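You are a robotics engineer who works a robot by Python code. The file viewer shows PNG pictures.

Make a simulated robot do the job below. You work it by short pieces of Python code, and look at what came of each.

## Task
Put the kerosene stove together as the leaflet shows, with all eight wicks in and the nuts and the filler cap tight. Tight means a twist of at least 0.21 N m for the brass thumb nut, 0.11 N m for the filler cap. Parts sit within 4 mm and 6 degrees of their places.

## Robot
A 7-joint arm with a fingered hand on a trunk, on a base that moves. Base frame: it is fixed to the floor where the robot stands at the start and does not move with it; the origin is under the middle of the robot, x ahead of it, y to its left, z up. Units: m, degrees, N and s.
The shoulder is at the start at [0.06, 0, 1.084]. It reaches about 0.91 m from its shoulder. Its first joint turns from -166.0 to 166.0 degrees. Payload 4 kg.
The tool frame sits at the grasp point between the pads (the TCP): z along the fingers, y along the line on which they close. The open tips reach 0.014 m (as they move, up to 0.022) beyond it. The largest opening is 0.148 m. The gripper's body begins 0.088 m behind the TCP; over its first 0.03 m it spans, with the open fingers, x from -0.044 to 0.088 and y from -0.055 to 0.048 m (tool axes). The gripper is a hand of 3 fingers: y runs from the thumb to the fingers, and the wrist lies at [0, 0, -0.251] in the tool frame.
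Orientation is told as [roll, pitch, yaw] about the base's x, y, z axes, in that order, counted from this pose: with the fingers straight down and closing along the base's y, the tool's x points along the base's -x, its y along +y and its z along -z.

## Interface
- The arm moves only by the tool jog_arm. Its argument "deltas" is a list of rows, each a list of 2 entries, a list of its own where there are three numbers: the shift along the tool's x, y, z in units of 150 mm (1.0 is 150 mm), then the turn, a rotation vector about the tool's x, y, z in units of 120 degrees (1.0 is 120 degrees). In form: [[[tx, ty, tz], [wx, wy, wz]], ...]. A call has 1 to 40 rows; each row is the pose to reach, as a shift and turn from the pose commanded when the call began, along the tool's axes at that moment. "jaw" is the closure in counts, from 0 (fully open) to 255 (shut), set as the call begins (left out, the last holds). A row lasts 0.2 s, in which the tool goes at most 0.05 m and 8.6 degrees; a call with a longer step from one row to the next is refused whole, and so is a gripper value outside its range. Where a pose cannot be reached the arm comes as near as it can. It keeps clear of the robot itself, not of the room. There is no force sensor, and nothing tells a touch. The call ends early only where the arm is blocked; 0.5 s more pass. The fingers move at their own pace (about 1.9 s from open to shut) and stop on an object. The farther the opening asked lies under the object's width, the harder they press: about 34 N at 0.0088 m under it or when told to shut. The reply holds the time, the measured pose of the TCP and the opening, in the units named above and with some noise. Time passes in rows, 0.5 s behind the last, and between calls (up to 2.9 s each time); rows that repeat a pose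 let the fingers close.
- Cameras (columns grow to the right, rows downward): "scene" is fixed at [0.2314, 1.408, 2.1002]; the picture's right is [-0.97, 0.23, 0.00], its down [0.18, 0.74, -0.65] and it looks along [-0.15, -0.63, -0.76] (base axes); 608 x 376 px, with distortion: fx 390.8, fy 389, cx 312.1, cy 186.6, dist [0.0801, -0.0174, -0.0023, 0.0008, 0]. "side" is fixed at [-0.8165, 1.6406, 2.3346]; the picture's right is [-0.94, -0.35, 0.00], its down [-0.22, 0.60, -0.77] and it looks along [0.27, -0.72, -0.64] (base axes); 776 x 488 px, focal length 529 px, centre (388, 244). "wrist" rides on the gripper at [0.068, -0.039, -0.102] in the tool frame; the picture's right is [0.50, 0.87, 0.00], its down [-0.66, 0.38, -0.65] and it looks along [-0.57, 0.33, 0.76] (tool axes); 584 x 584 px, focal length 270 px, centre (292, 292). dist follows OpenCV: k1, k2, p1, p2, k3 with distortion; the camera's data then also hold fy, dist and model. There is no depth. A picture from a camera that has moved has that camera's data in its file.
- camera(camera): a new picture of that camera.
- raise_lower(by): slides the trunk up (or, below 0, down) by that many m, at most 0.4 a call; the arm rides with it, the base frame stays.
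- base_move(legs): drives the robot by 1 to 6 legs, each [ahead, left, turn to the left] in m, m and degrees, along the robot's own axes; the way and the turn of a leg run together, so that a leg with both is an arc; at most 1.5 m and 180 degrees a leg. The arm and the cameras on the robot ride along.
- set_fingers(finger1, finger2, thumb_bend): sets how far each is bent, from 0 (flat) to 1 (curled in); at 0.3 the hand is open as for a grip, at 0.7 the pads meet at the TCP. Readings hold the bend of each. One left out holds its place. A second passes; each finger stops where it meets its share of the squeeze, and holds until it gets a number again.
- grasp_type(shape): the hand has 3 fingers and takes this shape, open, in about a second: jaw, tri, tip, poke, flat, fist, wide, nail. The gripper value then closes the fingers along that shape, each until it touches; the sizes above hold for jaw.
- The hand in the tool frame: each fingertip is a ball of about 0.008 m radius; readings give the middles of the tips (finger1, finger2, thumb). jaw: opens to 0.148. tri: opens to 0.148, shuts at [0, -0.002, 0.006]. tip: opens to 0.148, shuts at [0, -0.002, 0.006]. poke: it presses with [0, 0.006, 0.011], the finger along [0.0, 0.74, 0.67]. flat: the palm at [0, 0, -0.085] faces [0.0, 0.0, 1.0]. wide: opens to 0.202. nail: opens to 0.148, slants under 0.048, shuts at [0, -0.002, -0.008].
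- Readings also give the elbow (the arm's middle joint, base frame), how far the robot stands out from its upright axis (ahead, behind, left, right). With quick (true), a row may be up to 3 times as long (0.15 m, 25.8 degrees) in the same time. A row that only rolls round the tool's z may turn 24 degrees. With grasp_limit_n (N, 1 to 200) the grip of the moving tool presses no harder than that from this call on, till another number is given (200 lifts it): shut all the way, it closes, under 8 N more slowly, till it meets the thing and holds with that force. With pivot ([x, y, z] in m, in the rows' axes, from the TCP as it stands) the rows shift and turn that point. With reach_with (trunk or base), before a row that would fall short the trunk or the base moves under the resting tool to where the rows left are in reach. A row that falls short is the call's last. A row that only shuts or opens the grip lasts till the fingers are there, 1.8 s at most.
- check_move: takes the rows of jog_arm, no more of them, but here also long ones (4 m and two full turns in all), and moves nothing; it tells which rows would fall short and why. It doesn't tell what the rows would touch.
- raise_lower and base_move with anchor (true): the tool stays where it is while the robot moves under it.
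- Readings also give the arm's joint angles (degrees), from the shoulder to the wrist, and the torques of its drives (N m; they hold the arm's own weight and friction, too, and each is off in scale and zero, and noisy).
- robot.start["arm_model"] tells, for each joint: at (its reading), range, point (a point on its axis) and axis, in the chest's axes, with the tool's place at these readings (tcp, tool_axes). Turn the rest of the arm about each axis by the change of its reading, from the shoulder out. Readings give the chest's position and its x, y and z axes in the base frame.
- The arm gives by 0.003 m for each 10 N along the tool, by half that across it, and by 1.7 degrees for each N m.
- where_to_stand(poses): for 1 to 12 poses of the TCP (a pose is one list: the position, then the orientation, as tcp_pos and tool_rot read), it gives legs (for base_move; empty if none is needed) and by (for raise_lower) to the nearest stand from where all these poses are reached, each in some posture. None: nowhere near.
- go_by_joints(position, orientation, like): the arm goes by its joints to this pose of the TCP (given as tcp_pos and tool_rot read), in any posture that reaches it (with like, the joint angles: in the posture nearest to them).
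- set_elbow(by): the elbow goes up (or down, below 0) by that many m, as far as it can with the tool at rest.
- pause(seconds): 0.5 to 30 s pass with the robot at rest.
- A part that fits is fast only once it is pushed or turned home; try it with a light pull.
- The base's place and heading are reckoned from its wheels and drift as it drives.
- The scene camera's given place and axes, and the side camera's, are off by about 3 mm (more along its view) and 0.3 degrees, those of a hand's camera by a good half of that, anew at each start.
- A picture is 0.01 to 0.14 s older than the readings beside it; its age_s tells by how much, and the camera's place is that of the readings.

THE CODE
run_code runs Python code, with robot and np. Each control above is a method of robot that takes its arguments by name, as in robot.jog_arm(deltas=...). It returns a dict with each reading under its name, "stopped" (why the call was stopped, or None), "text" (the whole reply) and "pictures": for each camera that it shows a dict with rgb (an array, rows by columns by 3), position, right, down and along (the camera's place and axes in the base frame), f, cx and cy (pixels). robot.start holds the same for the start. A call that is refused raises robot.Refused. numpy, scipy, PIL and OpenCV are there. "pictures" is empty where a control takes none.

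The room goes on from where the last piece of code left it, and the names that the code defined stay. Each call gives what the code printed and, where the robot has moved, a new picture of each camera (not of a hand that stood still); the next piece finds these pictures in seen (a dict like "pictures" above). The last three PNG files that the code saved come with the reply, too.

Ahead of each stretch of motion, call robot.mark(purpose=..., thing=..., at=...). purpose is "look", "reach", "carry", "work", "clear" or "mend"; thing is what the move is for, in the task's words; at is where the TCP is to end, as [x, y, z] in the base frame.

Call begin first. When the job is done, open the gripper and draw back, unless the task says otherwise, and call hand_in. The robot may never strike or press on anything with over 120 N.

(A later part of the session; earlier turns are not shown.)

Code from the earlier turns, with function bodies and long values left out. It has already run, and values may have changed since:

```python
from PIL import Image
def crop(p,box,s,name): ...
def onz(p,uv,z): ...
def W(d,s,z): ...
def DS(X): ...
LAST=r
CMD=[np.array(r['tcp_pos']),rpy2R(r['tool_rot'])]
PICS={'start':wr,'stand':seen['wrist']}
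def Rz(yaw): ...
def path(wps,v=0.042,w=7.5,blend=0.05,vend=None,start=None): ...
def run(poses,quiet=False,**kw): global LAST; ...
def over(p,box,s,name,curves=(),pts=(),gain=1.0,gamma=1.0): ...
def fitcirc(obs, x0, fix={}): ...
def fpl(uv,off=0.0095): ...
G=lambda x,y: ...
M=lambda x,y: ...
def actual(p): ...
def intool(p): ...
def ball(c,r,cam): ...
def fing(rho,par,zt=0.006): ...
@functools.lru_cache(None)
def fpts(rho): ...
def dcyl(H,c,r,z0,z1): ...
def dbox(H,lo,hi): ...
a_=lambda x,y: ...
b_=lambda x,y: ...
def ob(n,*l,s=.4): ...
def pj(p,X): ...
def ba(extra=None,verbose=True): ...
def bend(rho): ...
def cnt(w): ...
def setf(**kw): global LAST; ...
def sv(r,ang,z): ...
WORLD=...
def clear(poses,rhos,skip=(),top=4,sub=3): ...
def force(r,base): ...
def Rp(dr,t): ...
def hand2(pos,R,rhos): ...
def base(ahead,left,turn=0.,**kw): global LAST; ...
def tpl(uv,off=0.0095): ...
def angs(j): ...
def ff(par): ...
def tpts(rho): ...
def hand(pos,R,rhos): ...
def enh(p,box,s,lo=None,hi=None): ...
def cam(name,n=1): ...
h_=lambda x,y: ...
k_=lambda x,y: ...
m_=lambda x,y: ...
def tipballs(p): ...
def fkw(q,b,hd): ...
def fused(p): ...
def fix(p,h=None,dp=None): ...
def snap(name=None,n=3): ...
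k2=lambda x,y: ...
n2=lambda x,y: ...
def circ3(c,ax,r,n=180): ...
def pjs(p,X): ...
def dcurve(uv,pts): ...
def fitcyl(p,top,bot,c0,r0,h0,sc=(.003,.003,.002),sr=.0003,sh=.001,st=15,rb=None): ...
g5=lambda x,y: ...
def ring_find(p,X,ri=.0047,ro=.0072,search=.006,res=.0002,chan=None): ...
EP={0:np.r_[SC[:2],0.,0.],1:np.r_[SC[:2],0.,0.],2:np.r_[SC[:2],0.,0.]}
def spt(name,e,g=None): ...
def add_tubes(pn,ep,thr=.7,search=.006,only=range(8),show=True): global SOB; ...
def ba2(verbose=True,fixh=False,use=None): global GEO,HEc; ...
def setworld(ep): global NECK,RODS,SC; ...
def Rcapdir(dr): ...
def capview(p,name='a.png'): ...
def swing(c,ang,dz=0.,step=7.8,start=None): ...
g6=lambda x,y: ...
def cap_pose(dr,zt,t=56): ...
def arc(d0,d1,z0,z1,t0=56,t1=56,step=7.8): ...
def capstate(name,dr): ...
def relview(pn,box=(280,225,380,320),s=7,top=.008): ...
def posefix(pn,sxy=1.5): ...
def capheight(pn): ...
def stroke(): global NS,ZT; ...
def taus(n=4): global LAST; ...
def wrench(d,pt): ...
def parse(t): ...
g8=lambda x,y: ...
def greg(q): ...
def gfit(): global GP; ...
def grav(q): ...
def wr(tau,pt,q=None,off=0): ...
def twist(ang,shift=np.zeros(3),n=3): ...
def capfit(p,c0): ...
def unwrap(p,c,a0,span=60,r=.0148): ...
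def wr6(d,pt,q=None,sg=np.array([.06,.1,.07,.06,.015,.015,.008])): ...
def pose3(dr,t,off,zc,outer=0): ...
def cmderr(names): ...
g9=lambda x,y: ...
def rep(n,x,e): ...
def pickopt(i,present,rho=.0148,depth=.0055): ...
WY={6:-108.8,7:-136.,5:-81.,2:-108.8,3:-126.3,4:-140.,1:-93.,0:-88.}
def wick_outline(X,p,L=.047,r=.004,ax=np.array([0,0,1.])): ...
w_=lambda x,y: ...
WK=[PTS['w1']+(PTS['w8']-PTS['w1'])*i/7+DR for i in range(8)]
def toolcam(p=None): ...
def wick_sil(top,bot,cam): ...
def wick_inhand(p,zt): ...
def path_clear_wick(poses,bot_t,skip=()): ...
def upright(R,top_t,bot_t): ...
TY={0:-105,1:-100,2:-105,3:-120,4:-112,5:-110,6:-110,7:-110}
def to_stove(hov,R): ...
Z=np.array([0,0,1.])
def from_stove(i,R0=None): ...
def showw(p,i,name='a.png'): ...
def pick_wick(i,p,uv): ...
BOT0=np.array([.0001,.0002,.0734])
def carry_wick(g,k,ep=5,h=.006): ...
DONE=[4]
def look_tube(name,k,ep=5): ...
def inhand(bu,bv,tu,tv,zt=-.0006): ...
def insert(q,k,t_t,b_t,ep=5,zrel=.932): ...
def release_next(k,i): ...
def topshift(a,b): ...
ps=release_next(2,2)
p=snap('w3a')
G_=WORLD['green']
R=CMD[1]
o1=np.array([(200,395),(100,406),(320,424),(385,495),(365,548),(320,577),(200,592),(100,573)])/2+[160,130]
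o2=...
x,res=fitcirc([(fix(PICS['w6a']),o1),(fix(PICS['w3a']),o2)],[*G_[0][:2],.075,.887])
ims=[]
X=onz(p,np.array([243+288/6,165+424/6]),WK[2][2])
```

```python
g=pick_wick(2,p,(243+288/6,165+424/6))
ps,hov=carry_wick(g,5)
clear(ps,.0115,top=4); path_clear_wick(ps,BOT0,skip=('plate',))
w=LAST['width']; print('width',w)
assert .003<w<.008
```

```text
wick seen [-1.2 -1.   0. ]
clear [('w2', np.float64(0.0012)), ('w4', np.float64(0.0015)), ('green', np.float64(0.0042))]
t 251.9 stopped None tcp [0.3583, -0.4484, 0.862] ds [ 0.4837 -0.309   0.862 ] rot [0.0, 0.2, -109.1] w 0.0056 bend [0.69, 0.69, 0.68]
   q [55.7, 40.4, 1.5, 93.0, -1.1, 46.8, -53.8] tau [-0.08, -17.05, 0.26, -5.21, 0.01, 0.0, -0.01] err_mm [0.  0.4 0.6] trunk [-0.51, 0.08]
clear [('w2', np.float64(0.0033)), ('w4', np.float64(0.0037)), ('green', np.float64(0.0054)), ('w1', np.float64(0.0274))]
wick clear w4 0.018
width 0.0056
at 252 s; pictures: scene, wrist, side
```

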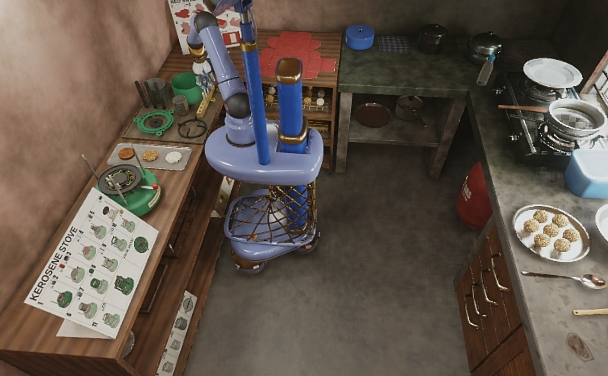

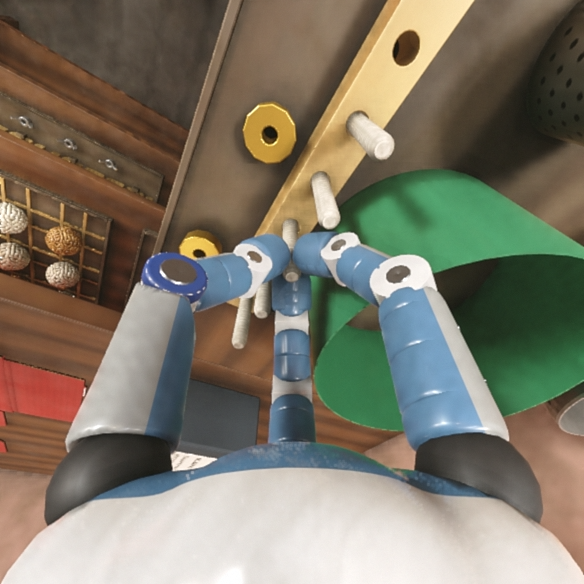

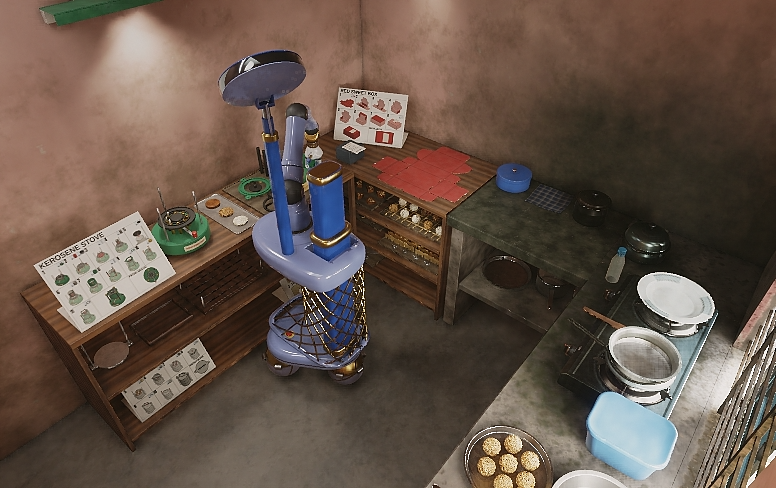

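```python
p=snap('w3b')
robot.mark(purpose='carry',thing='wick',at=(hov-[0,0,.052]).tolist())
run(ps)
q=look_tube('t5a',5)
```

```text
t 256.8 stopped None tcp [0.7585, 0.1578, 0.9841] ds [0.6672 0.3938 0.9841] rot [1.2, -0.1, -110.1] w 0.0051 bend [0.69, 0.7, 0.68]
   q [-19.2, 40.1, 21.5, 72.3, -15.4, 69.4, 42.5] tau [-0.25, -17.49, 1.88, -6.16, 0.04, -0.15, -0.04] err_mm [-0.4 -0.3  1. ] trunk [-0.51, 0.08]
t5a [(0, 0.91, [-0.5, -0.5]), (1, 0.86, [-0.6, -0.4]), (5, 0.77, [-0.2, -0.0]), (6, 0.84, [-0.2, -0.4]), (7, 0.87, [-0.3, -0.4])]
posefix [ 0.41  0.09 -0.26 -0.1  -0.19 -0.76]
model bot edge (np.float64(204.01202602313322), np.float64(291.51713682659823)) top [[294.758  275.7051]] bot-T [0.2 0.4 6.1]
at 257 s; pictures: scene, wrist, side, a.png
```

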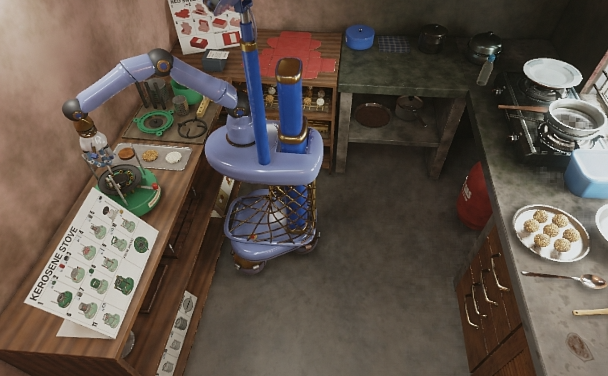

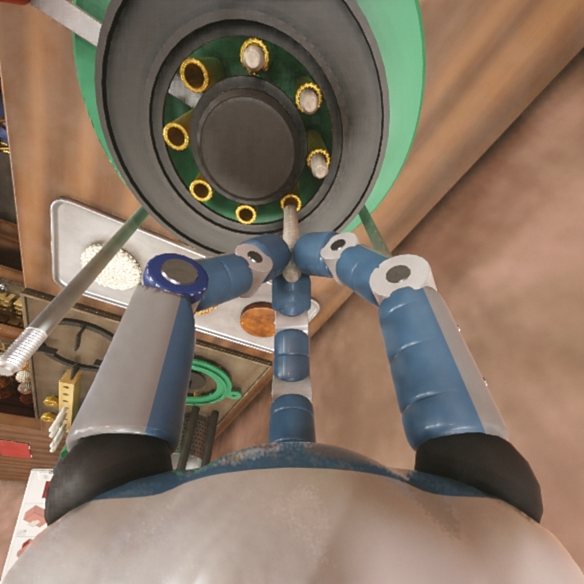

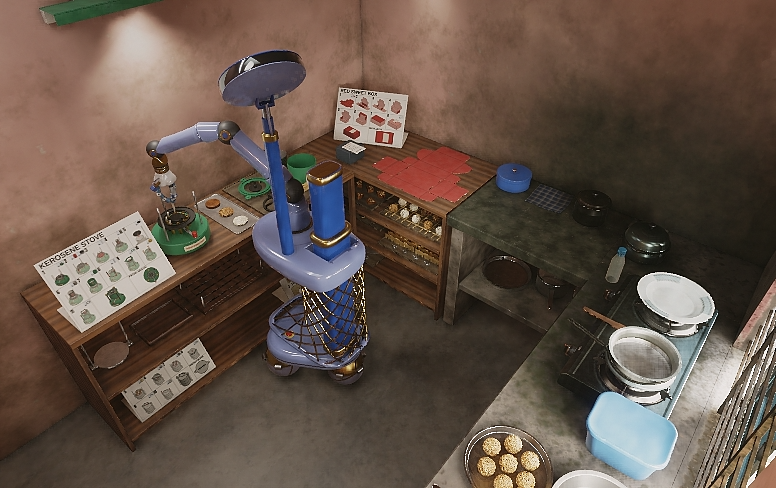

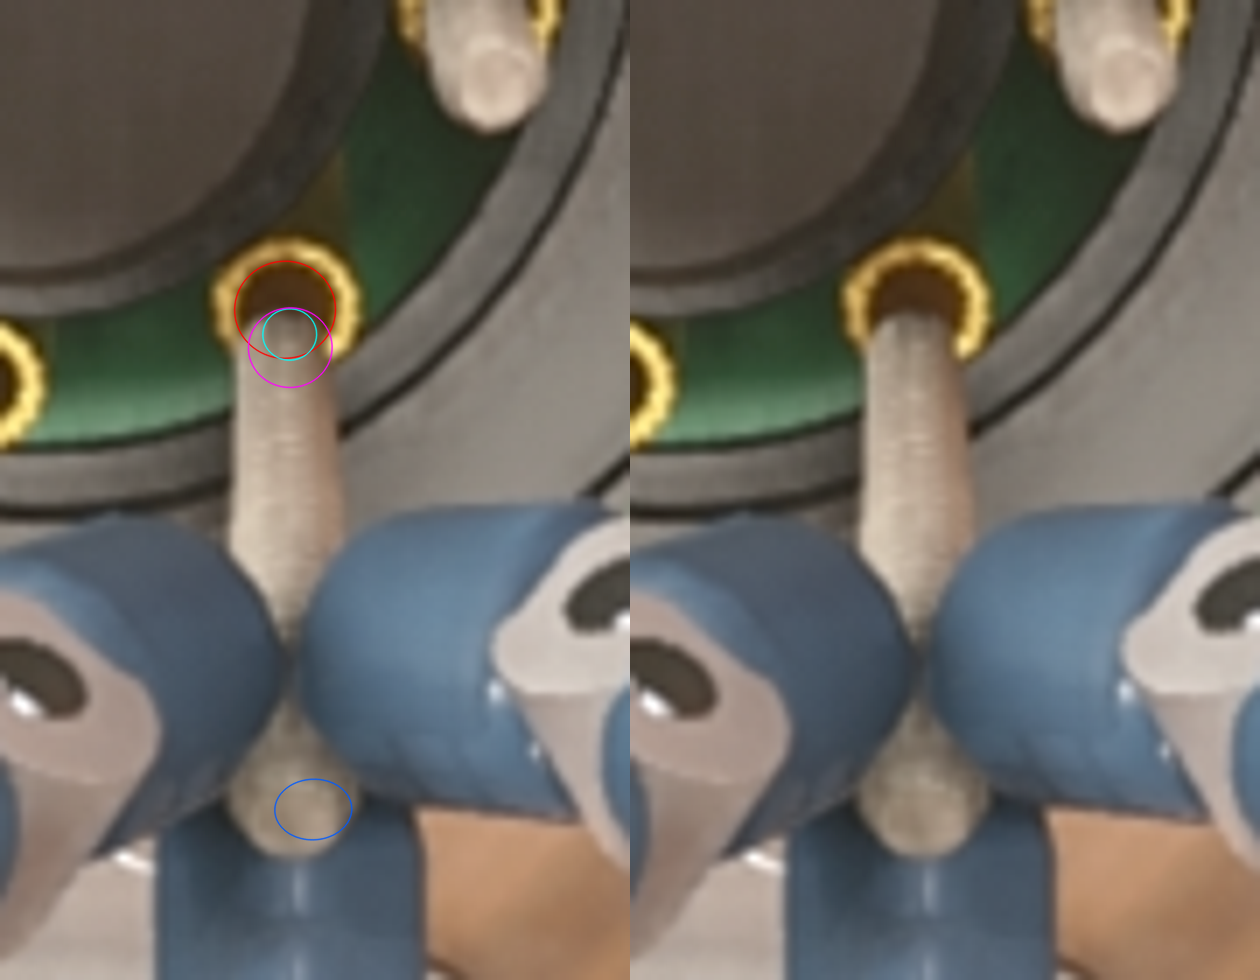

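```python
t_t,b_t=inhand(290.9,204.3,291.7,277.1)
ps=insert(q,5,t_t,b_t,zrel=.934)
run(ps)
p=snap('t5b'); crop(p,(220,170,370,310),5,'c.png')
```

```text
inhand mm [-1.5  1.3 -0.2 -0. ]
tilt fix 0.96
shift [ 0.  -0.1 -6.1]
clear [('in4', np.float64(0.0074)), ('plate', np.float64(0.0103)), ('rodA', np.float64(0.0113)), ('rodB', np.float64(0.0299))]
t 258.8 stopped None tcp [0.7595, 0.1593, 0.9339] ds [0.6676 0.3956 0.9339] rot [1.3, -0.9, -110.2] w 0.0051 bend [0.69, 0.69, 0.68]
   q [-20.2, 43.2, 20.0, 75.6, -16.8, 63.4, 43.9] tau [-0.16, -18.31, 1.97, -5.63, 0.07, -0.15, -0.01] err_mm [-0.1  0.3 -0. ] trunk [-0.51, 0.08]
at 259 s; pictures: scene, wrist, side, c.png
```

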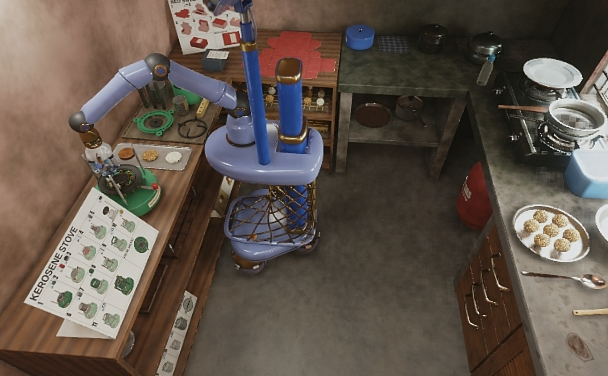

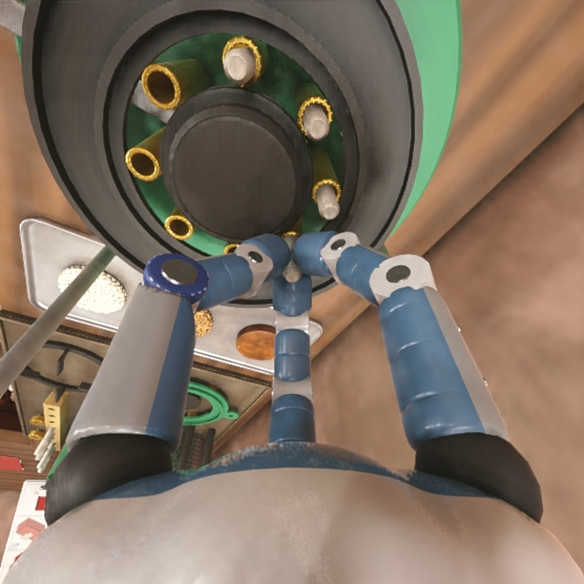

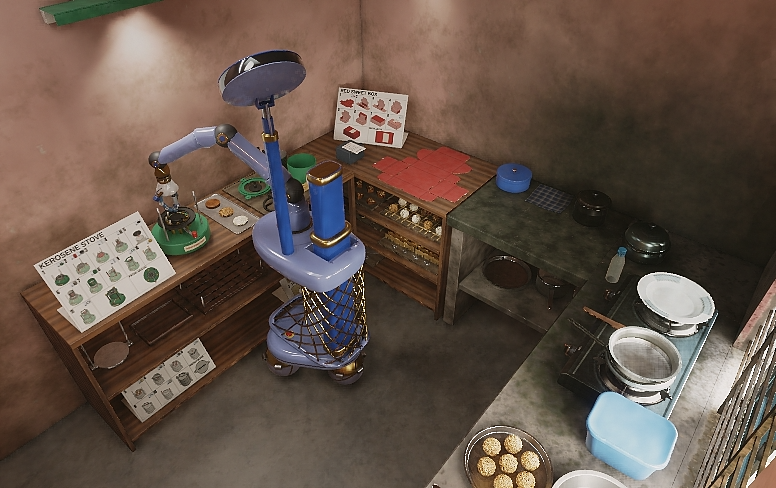

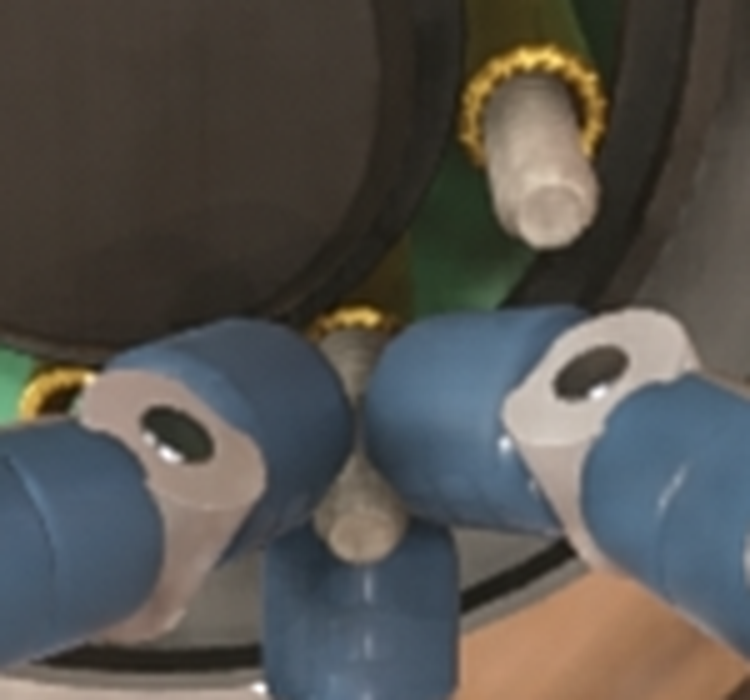

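```python
for i in (0,1,3,4):
    WK[i]=WK[i]+W(-.0008,-.0008,0); WORLD['w%d'%(i+1)]=(WK[i],.0044,.79,.862)
Wsave=dict(WORLD)
for i in (3,4,1,0):
    WORLD.pop('w%d'%(i+1))
    best=[]
    for y in np.arange(-150,-70,4.):
        H=hand(WK[i]-Rz(y)@np.array([0,.0012,0]),Rz(y),.0165); best.append((round(min(dcyl(H,*v) for v in WORLD.values()),4),y))
    print(i,WY[i],[(float(b),float(a)) for a,b in best])
WORLD.clear(); WORLD.update(Wsave)
```

```text
3 -126.3 [(-150.0, -0.0035), (-146.0, -0.0016), (-142.0, 0.0005), (-138.0, 0.0028), (-134.0, 0.0051), (-130.0, 0.0076), (-126.0, 0.0077), (-122.0, 0.006), (-118.0, 0.0044), (-114.0, 0.0025), (-110.0, 0.0003), (-106.0, -0.0018), (-102.0, -0.0037), (-98.0, -0.0054), (-94.0, -0.0071), (-90.0, -0.0086), (-86.0, -0.01), (-82.0, -0.011), (-78.0, -0.011), (-74.0, -0.0111)]
4 -140.0 [(-150.0, 0.0122), (-146.0, 0.0106), (-142.0, 0.0092), (-138.0, 0.008), (-134.0, 0.0071), (-130.0, 0.0065), (-126.0, 0.0061), (-122.0, 0.006), (-118.0, 0.0062), (-114.0, 0.0066), (-110.0, 0.0051), (-106.0, 0.0034), (-102.0, 0.002), (-98.0, 0.0008), (-94.0, -0.0003), (-90.0, -0.001), (-86.0, -0.0016), (-82.0, -0.0019), (-78.0, -0.002), (-74.0, -0.0018)]
1 -93.0 [(-150.0, -0.0119), (-146.0, -0.0115), (-142.0, -0.0111), (-138.0, -0.0111), (-134.0, -0.0104), (-130.0, -0.009), (-126.0, -0.0075), (-122.0, -0.0058), (-118.0, -0.0042), (-114.0, -0.0023), (-110.0, -0.0002), (-106.0, 0.0021), (-102.0, 0.004), (-98.0, 0.0057), (-94.0, 0.0073), (-90.0, 0.0073), (-86.0, 0.0048), (-82.0, 0.0025), (-78.0, 0.0002), (-74.0, -0.0019)]
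0 -88.0 [(-150.0, -0.0021), (-146.0, -0.0025), (-142.0, -0.0027), (-138.0, -0.0026), (-134.0, -0.0023), (-130.0, -0.0018), (-126.0, -0.001), (-122.0, -0.0), (-118.0, 0.0012), (-114.0, 0.0026), (-110.0, 0.0043), (-106.0, 0.0061), (-102.0, 0.008), (-98.0, 0.0101), (-94.0, 0.0123), (-90.0, 0.0146), (-86.0, 0.017), (-82.0, 0.0195), (-78.0, 0.02), (-74.0, 0.0176)]
at 259 s; pictures: none, as the robot has not moved
```

```python
WY[3]=-128; WY[4]=-138; WY[1]=-92; WY[0]=-90
def fetch(k,i):
    robot.mark(purpose='clear',thing='wick',at=(CMD[0]+[0,0,.06]).tolist())
    run([(CMD[0].copy(),CMD[1])],jaw=cnt(.0136),quiet=True)
    p=snap('t%dr'%k); crop(p,(220,190,370,320),5,'b.png')
    DONE.append(k); WORLD['in%d'%k]=(spt('t%d'%k,EP[5]),.0043,.9,.924)
    R=Rz(WY[i]); g=WK[i]-R@np.array([0,.0012,0])
    wps=from_stove(i); wps[-1]=(g+[0,0,.03],R)
    ps=path(wps,v=.046,w=8,blend=.04)+[(g+[0,0,h],R) for h in(.018,.008,.002,0)]
    WORLD.pop('w%d'%(i+1))
    clear(ps,.017,skip=('plate','in%d'%k),top=4)
    robot.mark(purpose='reach',thing='wick',at=g.tolist())
    run(ps,jaw=cnt(.0175))
    p=snap('w%da'%(i+1)); box=(230,200,350,320)
    a=over(p,box,5,None,curves=wick_outline(WK[i],p)); Image.fromarray(a).save('a.png')
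    return g
g=fetch(5,3)
```

```text
clear [('w5', np.float64(0.0085)), ('green', np.float64(0.0087)), ('in4', np.float64(0.0097)), ('rodA', np.float64(0.0154))]
t 265.0 stopped None tcp [0.3692, -0.4198, 0.8602] ds [ 0.4848 -0.2784  0.8602] rot [-0.4, -0.2, -128.1] w 0.0173 bend [0.66, 0.65, 0.65]
   q [53.1, 37.1, 1.0, 99.5, -1.3, 43.5, -32.3] tau [0.5, -15.86, 0.22, -5.19, 0.04, 0.0, -0.03] err_mm [ 1.1 -0.6 -1.2] trunk [-0.51, 0.08]
at 265 s; pictures: scene, wrist, side, b.png, a.png
```

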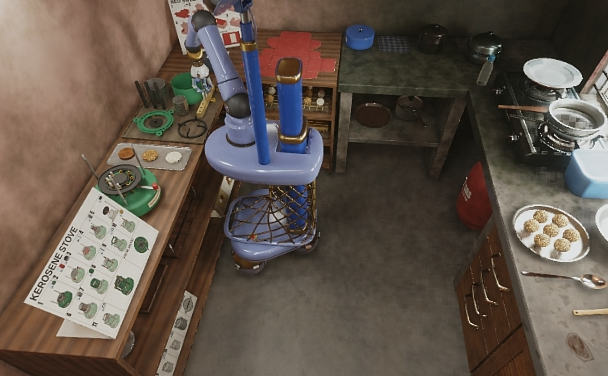

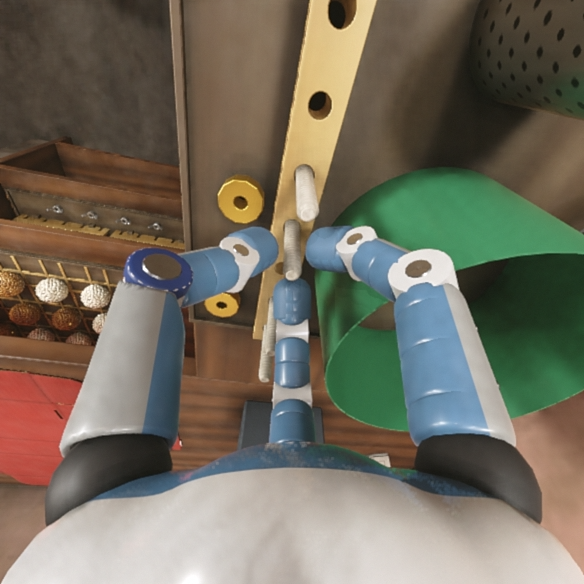

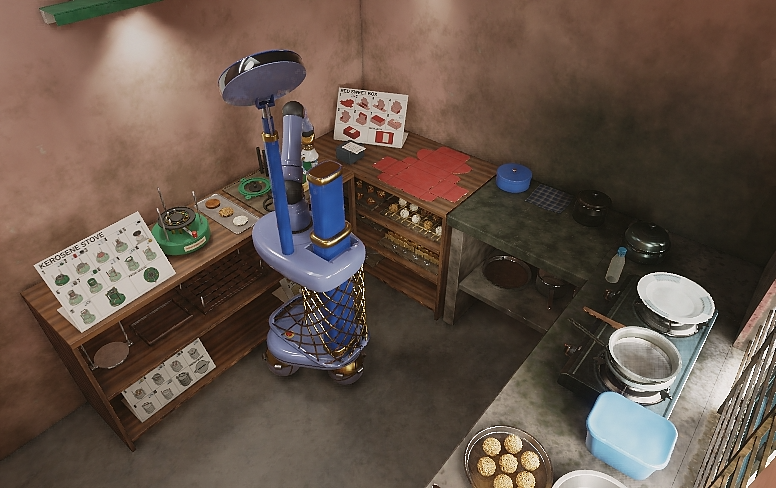

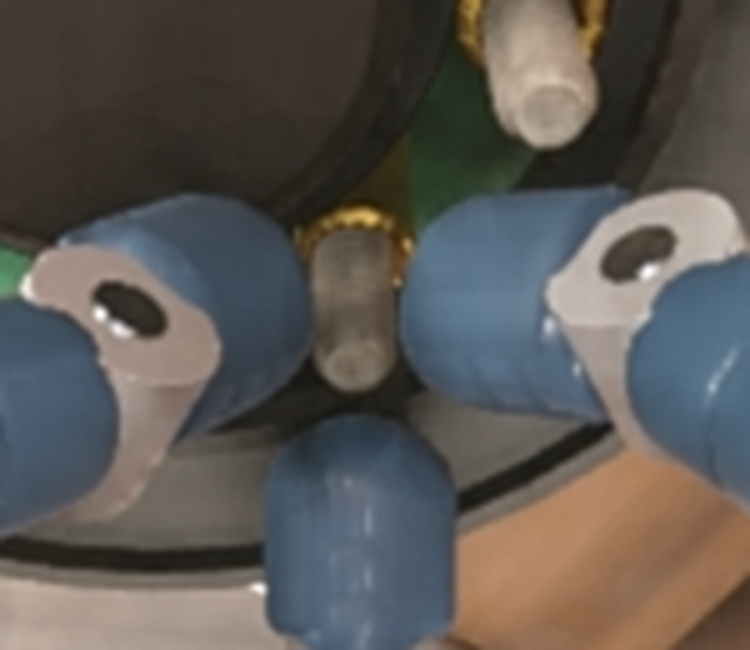

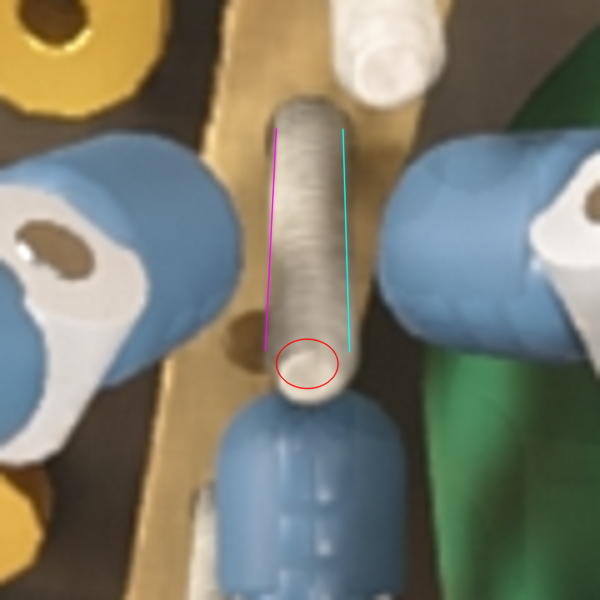

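```python
def grab_carry(g,k):
    run([(CMD[0].copy(),CMD[1])]*2,jaw=255,grasp_limit_n=12)
    ps,hov=carry_wick(g,k)
    clear(ps,.0115,top=4); path_clear_wick(ps,BOT0,skip=('plate',))
    w=LAST['width']; assert .003<w<.008
    robot.mark(purpose='carry',thing='wick',at=(hov-[0,0,.05]).tolist())
    run(ps)
    return look_tube('t%da'%k,k)
ps,hov=carry_wick(g,1); clear(ps,.0115,top=4); path_clear_wick(ps,BOT0,skip=('plate',))
for k in (0,1,6,7):
    T=spt('t%d'%k,EP[5]); out=[]
    for y in np.arange(-140,-70,10.):
        H=hand(T+np.array([0,0,.934-T[2]]),Rz(y),.0145); out.append((float(y),round(float(min(dcyl(H,*WORLD['rod'+a]) for a in 'ABC')),4)))
    print(k,TY[k],out)
```

```text
clear [('w5', np.float64(0.0086)), ('green', np.float64(0.0102)), ('rodB', np.float64(0.0195)), ('w2', np.float64(0.0231))]
wick clear w5 0.0164
0 -105 [(-140.0, 0.0054), (-130.0, 0.0069), (-120.0, 0.0156), (-110.0, 0.0162), (-100.0, 0.0161), (-90.0, 0.0158), (-80.0, 0.0162)]
1 -100 [(-140.0, 0.0023), (-130.0, 0.0019), (-120.0, 0.0074), (-110.0, 0.0162), (-100.0, 0.016), (-90.0, 0.0137), (-80.0, 0.0102)]
6 -110 [(-140.0, 0.026), (-130.0, 0.0266), (-120.0, 0.026), (-110.0, 0.026), (-100.0, 0.0253), (-90.0, 0.0203), (-80.0, 0.0179)]
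7 -110 [(-140.0, 0.0044), (-130.0, 0.0036), (-120.0, 0.0035), (-110.0, 0.0044), (-100.0, 0.0036), (-90.0, 0.0035), (-80.0, 0.0044)]
at 265 s; pictures: none, as the robot has not moved
```

```python
TY[1]=-105
q=grab_carry(g,1)
```

```text
t 266.2 stopped None tcp [0.3691, -0.4199, 0.8604] ds [ 0.4847 -0.2785  0.8604] rot [-0.3, -0.2, -128.1] w 0.0056 bend [0.69, 0.7, 0.69]
   q [53.1, 37.1, 1.0, 99.5, -1.3, 43.5, -32.3] tau [-0.06, -15.91, 0.19, -5.03, 0.02, -0.03, 0.0] err_mm [ 1.  -0.7 -1. ] trunk [-0.51, 0.08]
clear [('w5', np.float64(0.0086)), ('green', np.float64(0.0102)), ('rodB', np.float64(0.0222)), ('w2', np.float64(0.0231))]
wick clear w5 0.0164
t 271.3 stopped None tcp [0.6971, 0.217, 0.9863] ds [0.59   0.4301 0.9863] rot [1.4, 0.0, -105.0] w 0.0055 bend [0.69, 0.7, 0.69]
   q [-22.1, 32.9, 26.0, 85.4, -16.3, 64.3, 47.5] tau [0.45, -15.61, 2.01, -5.97, 0.09, -0.17, -0.04] err_mm [-0.6 -1.   3.2] trunk [-0.51, 0.08]
t1a [(0, 0.51, [0.4, -0.6]), (1, 0.7, [0.5, -0.6]), (6, 0.26, [-1.4, -4.3]), (7, 0.11, [4.3, -3.2])]
posefix [-0.25  0.71 -0.02  0.02  0.01  0.  ]
model bot edge (np.float64(204.01202602313322), np.float64(291.51713682659823)) top [[294.758  275.7051]] bot-T [-0.7 -0.6  8.7]
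at 271 s; pictures: scene, wrist, side, a.png
```

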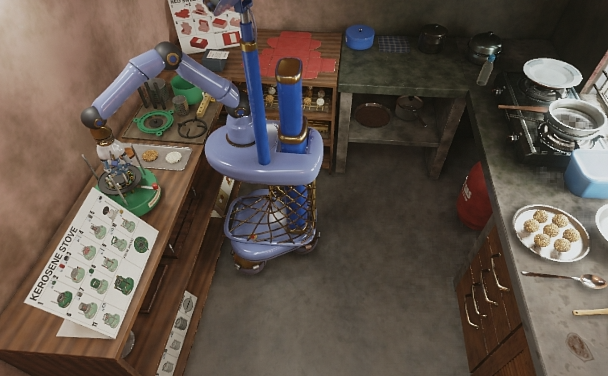

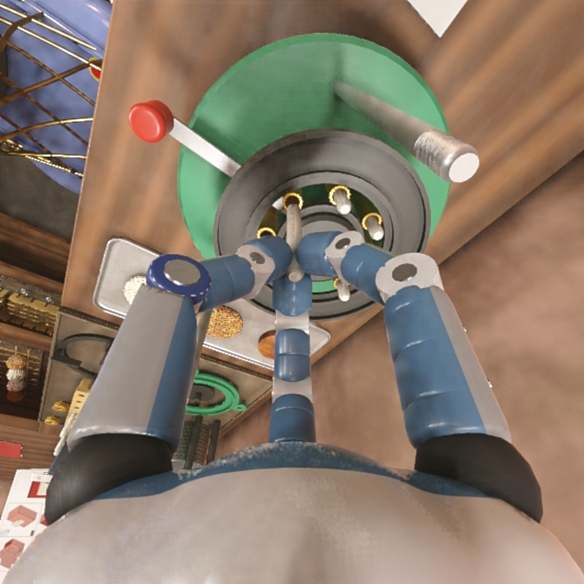

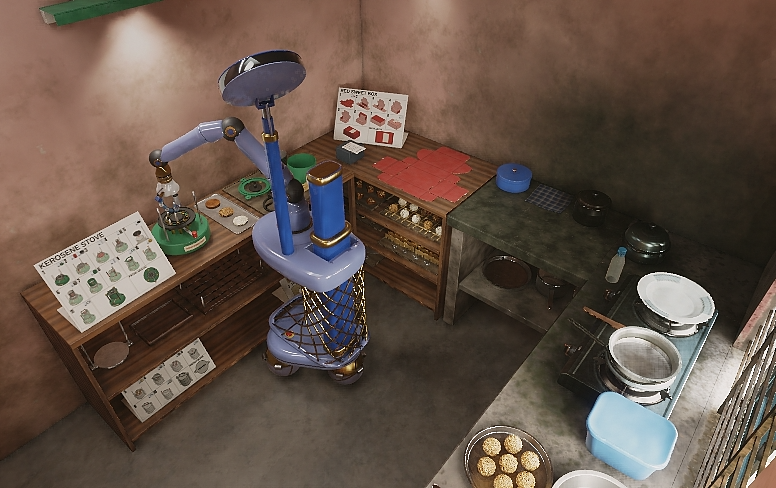

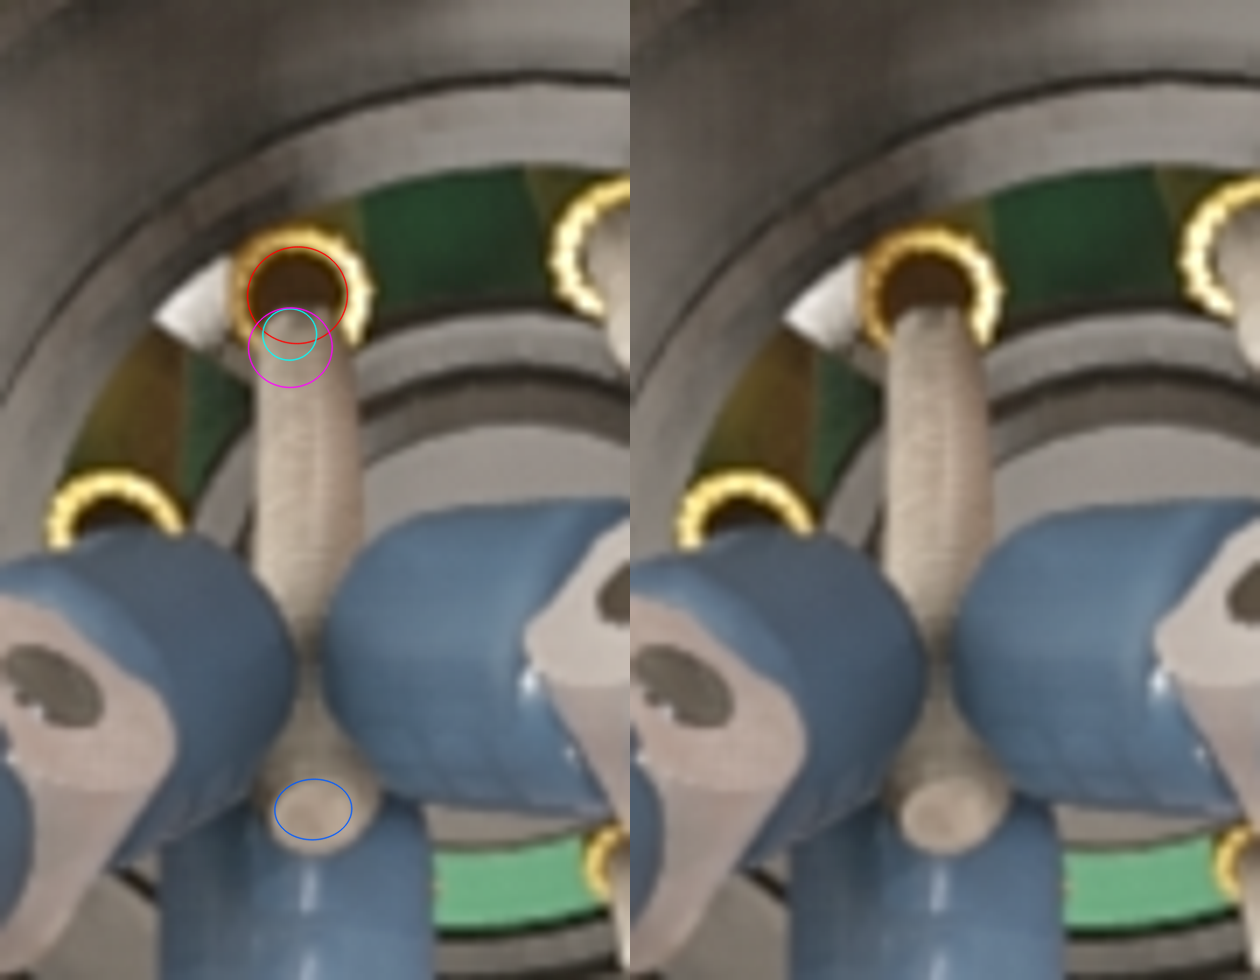

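```python
t_t,b_t=inhand(293.3,203.4,295.0,276.2,zt=-.001)
ps=insert(q,1,t_t,b_t,zrel=.936)
run(ps)
p=snap('t1b'); crop(p,(220,170,370,310),5,'c.png')
```

```text
inhand mm [-0.   2.2  1.3  1. ]
tilt fix 1.03
shift [ 0.1 -0.6 -9.2]
clear [('in2', np.float64(0.0083)), ('plate', np.float64(0.0097)), ('rodB', np.float64(0.0129)), ('in3', np.float64(0.0368))]
t 273.4 stopped None tcp [0.699, 0.2184, 0.9347] ds [0.5913 0.432  0.9347] rot [0.9, -0.9, -105.0] w 0.0055 bend [0.69, 0.7, 0.69]
   q [-22.8, 37.6, 25.7, 87.5, -19.6, 59.2, 50.0] tau [0.05, -15.98, 2.13, -5.92, 0.04, -0.11, -0.04] err_mm [ 0.6 -0.1  1.5] trunk [-0.51, 0.08]
at 273 s; pictures: scene, wrist, side, c.png
```

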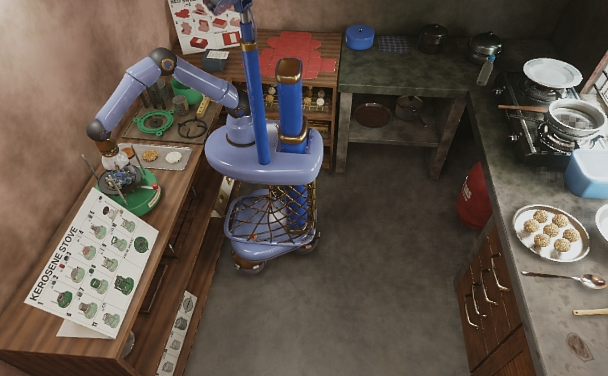

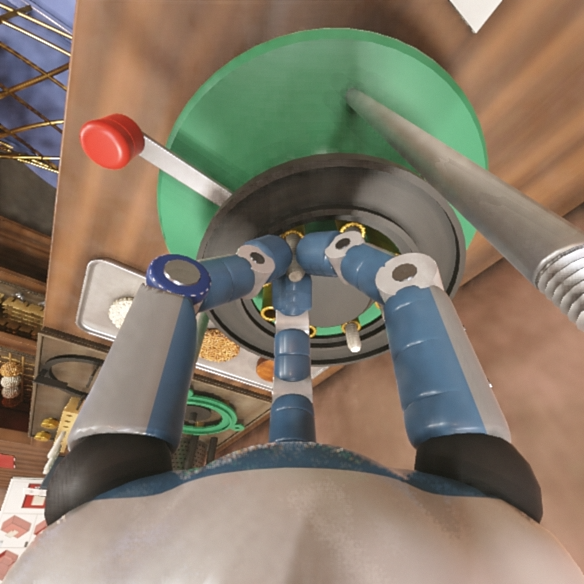

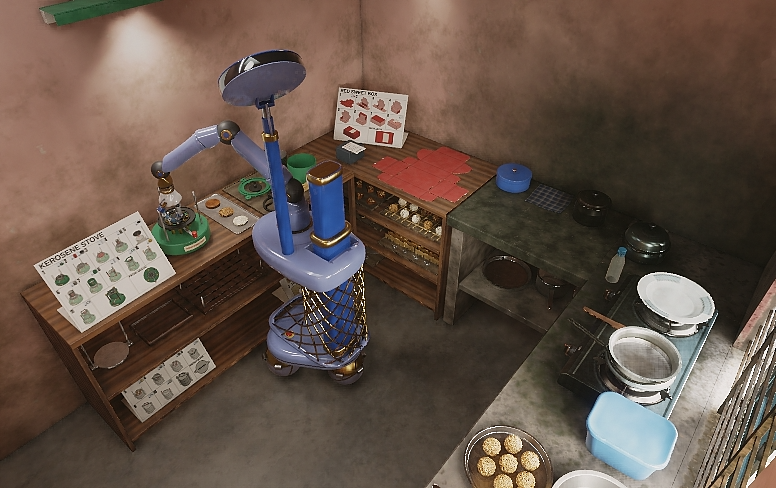

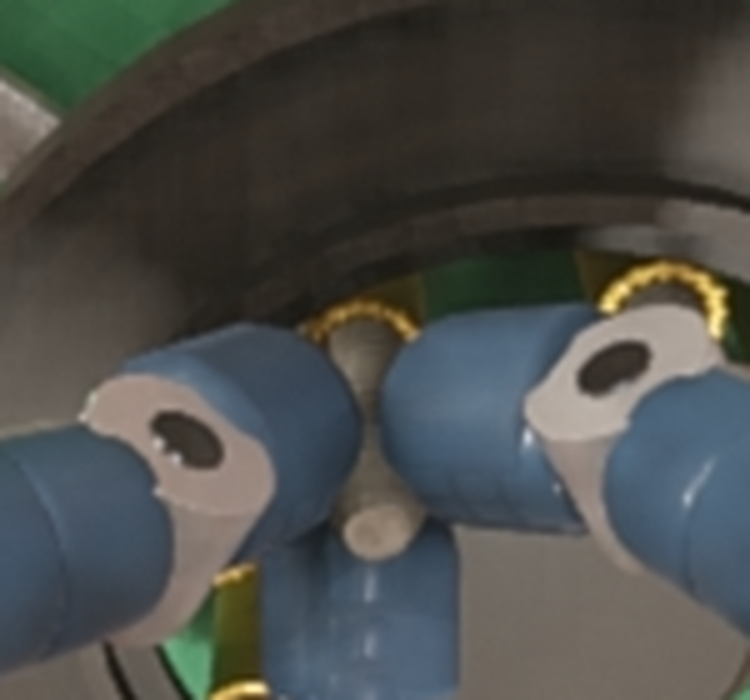

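```python
g=fetch(1,4)
ps,hov=carry_wick(g,0); clear(ps,.0115,top=4); path_clear_wick(ps,BOT0,skip=('plate',))
```

```text
clear [('inner', np.float64(0.0077)), ('in2', np.float64(0.0105)), ('rodB', np.float64(0.0162)), ('rodC', np.float64(0.0187))]
t 279.5 stopped None tcp [0.3772, -0.39, 0.8608] ds [ 0.4828 -0.2476  0.8608] rot [-0.1, 0.2, -138.2] w 0.0183 bend [0.65, 0.65, 0.65]
   q [51.3, 33.9, 1.4, 105.7, -1.0, 40.6, -20.1] tau [-0.4, -15.72, 0.35, -4.52, -0.01, -0.1, 0.02] err_mm [-1.4 -0.1 -0.7] trunk [-0.51, 0.08]
clear [('inner', np.float64(0.0125)), ('green', np.float64(0.0218)), ('rodC', np.float64(0.0224)), ('in1', np.float64(0.0478))]
wick clear in1 0.024
at 280 s; pictures: scene, wrist, side, b.png, a.png
```

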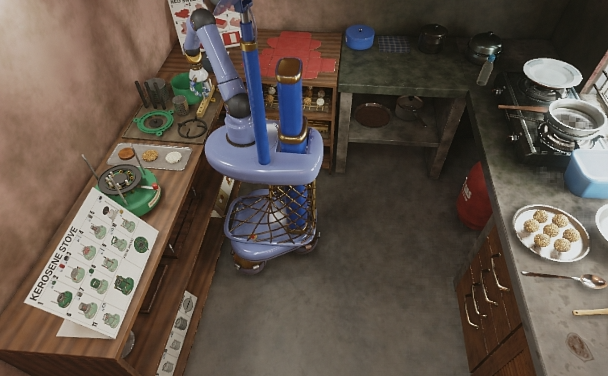

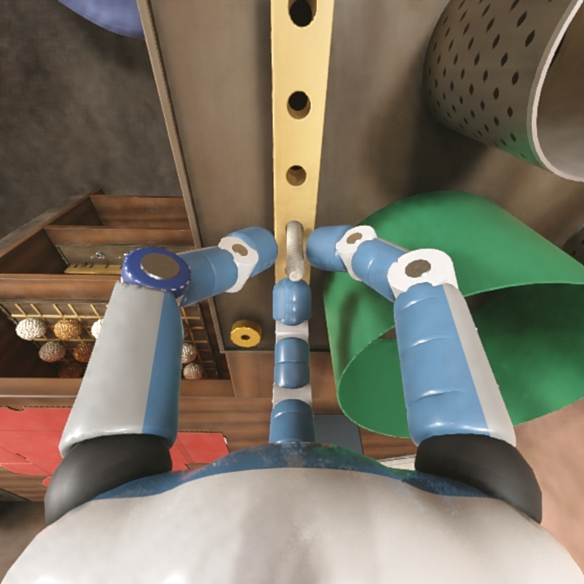

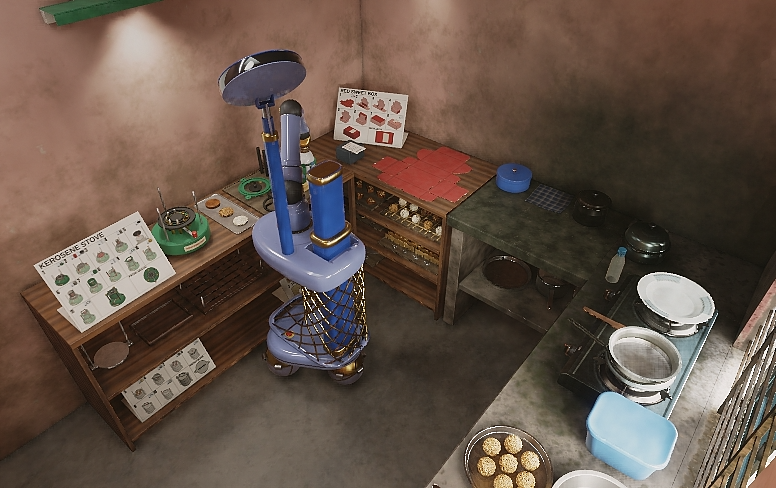

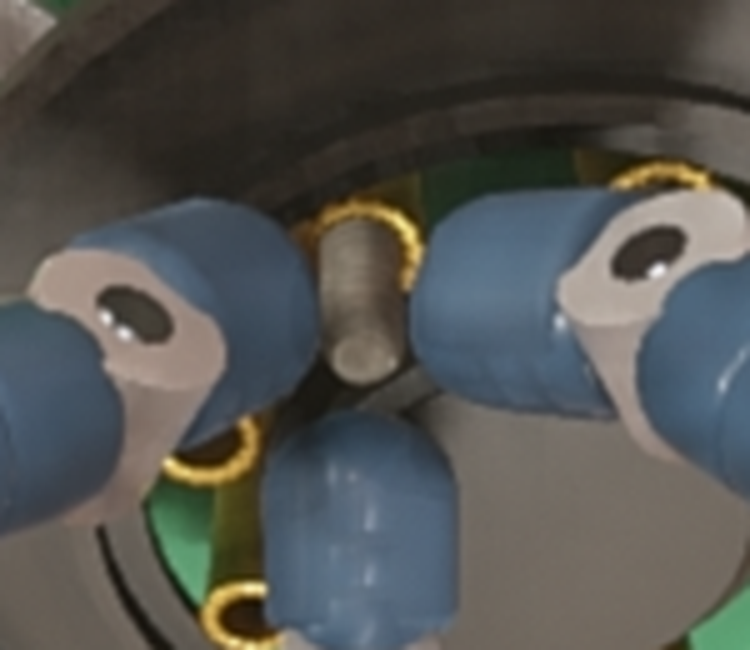

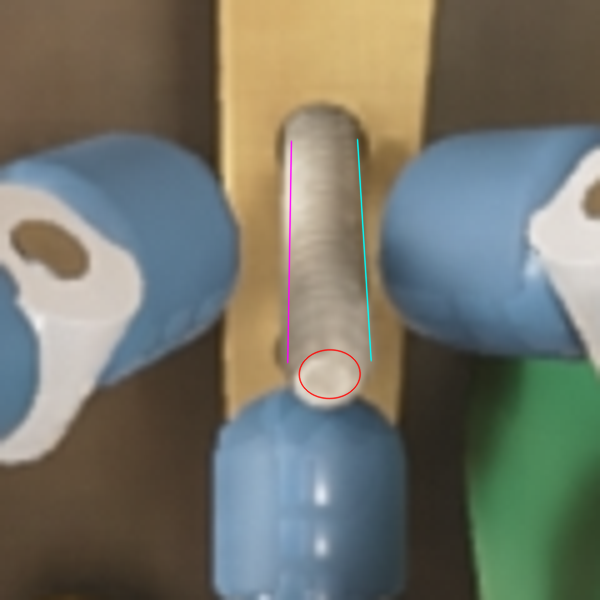

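```python
q=grab_carry(g,0)
```

```text
t 280.9 stopped None tcp [0.3774, -0.39, 0.8609] ds [ 0.4829 -0.2476  0.8609] rot [0.0, 0.1, -138.2] w 0.0057 bend [0.69, 0.69, 0.68]
   q [51.3, 33.8, 1.4, 105.8, -1.0, 40.5, -20.1] tau [0.22, -15.17, 0.48, -4.75, -0.01, 0.0, -0.01] err_mm [-1.2 -0.1 -0.6] trunk [-0.51, 0.08]
clear [('inner', np.float64(0.0125)), ('green', np.float64(0.0218)), ('rodC', np.float64(0.0224)), ('in1', np.float64(0.0478))]
wick clear in1 0.024
t 285.6 stopped None tcp [0.686, 0.1867, 0.9833] ds [0.5892 0.3978 0.9833] rot [1.3, 0.0, -104.9] w 0.0062 bend [0.69, 0.7, 0.68]
   q [-16.1, 30.0, 28.9, 91.4, -16.8, 61.8, 45.5] tau [0.03, -14.77, 2.15, -5.51, 0.06, -0.1, -0.03] err_mm [ 0.6 -0.9  0.2] trunk [-0.51, 0.08]
t0a [(0, 0.79, [0.3, 0.2]), (6, 0.11, [1.5, -4.5]), (7, 0.18, [0.9, -0.7])]
posefix [-0.34 -0.14  0.   -0.    0.01 -0.  ]
model bot edge (np.float64(204.01202602313322), np.float64(291.51713682659823)) top [[294.758  275.7051]] bot-T [ 0.2 -1.1  5.6]
at 286 s; pictures: scene, wrist, side, a.png
```

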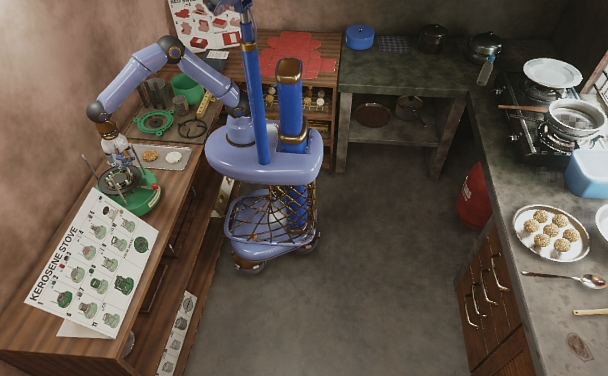

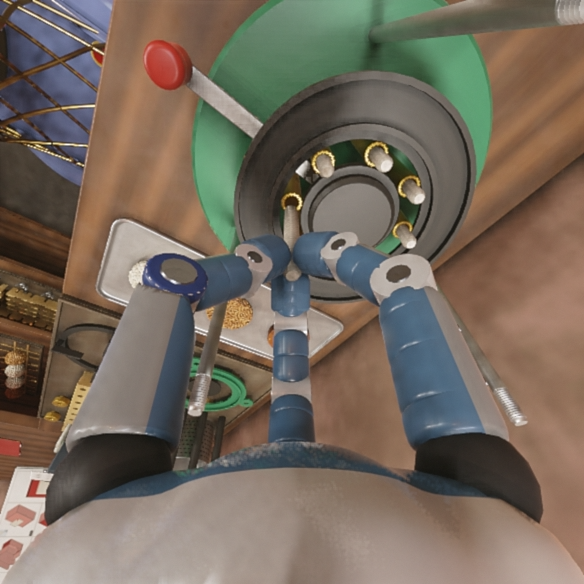

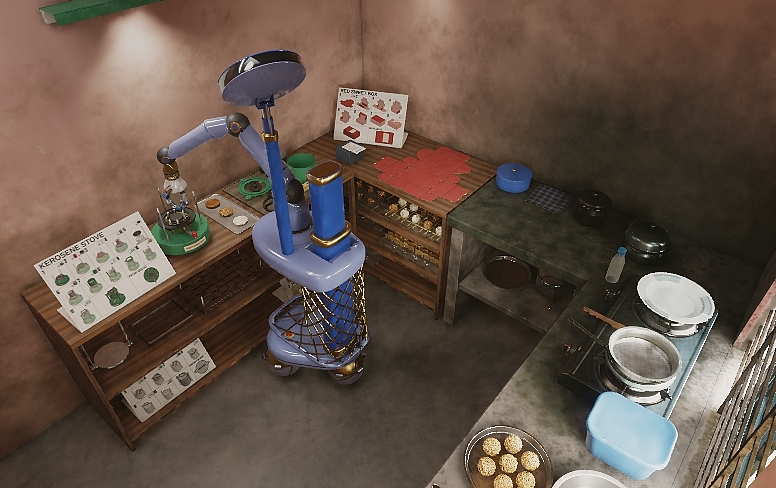

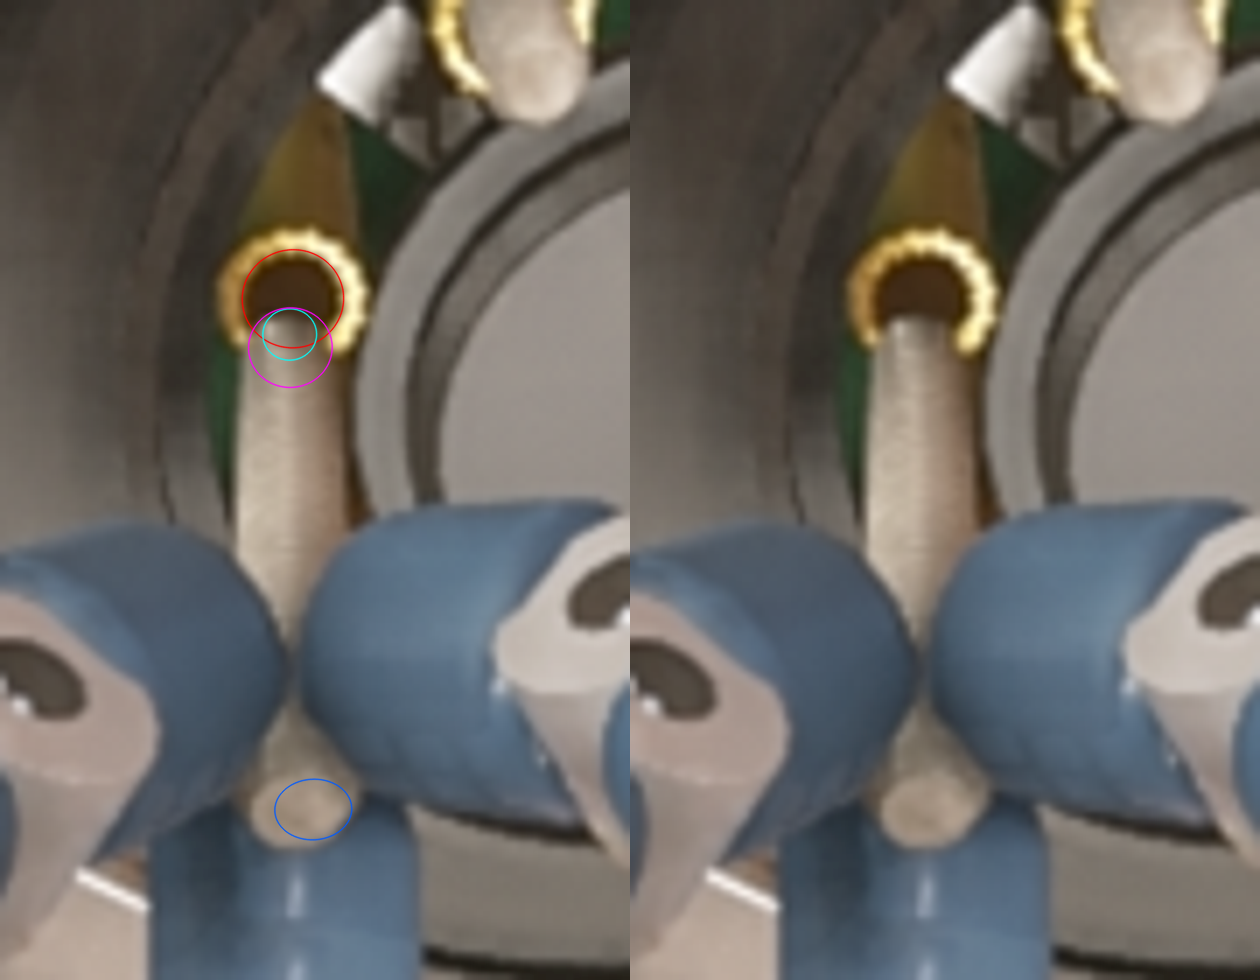

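```python
t_t,b_t=inhand(291.3,205.0,292.6,275.8,zt=-.001)
ps=insert(q,0,t_t,b_t,zrel=.934)
run(ps)
p=snap('t0b'); crop(p,(220,170,370,310),5,'c.png')
```

```text
inhand mm [-0.4  1.1 -0.4  0.4]
tilt fix 0.78
shift [-0.5  1.6 -6. ]
clear [('in1', np.float64(0.0068)), ('plate', np.float64(0.0109)), ('rodC', np.float64(0.0171)), ('in2', np.float64(0.025))]
t 287.7 stopped None tcp [0.6876, 0.1888, 0.9342] ds [0.5901 0.4003 0.9342] rot [0.9, -0.1, -104.9] w 0.0062 bend [0.69, 0.7, 0.68]
   q [-16.1, 34.5, 29.2, 93.7, -20.0, 56.2, 48.0] tau [-0.31, -15.04, 2.25, -5.38, 0.03, -0.19, 0.01] err_mm [ 1.2 -0.1 -0.1] trunk [-0.51, 0.08]
at 288 s; pictures: scene, wrist, side, c.png
```

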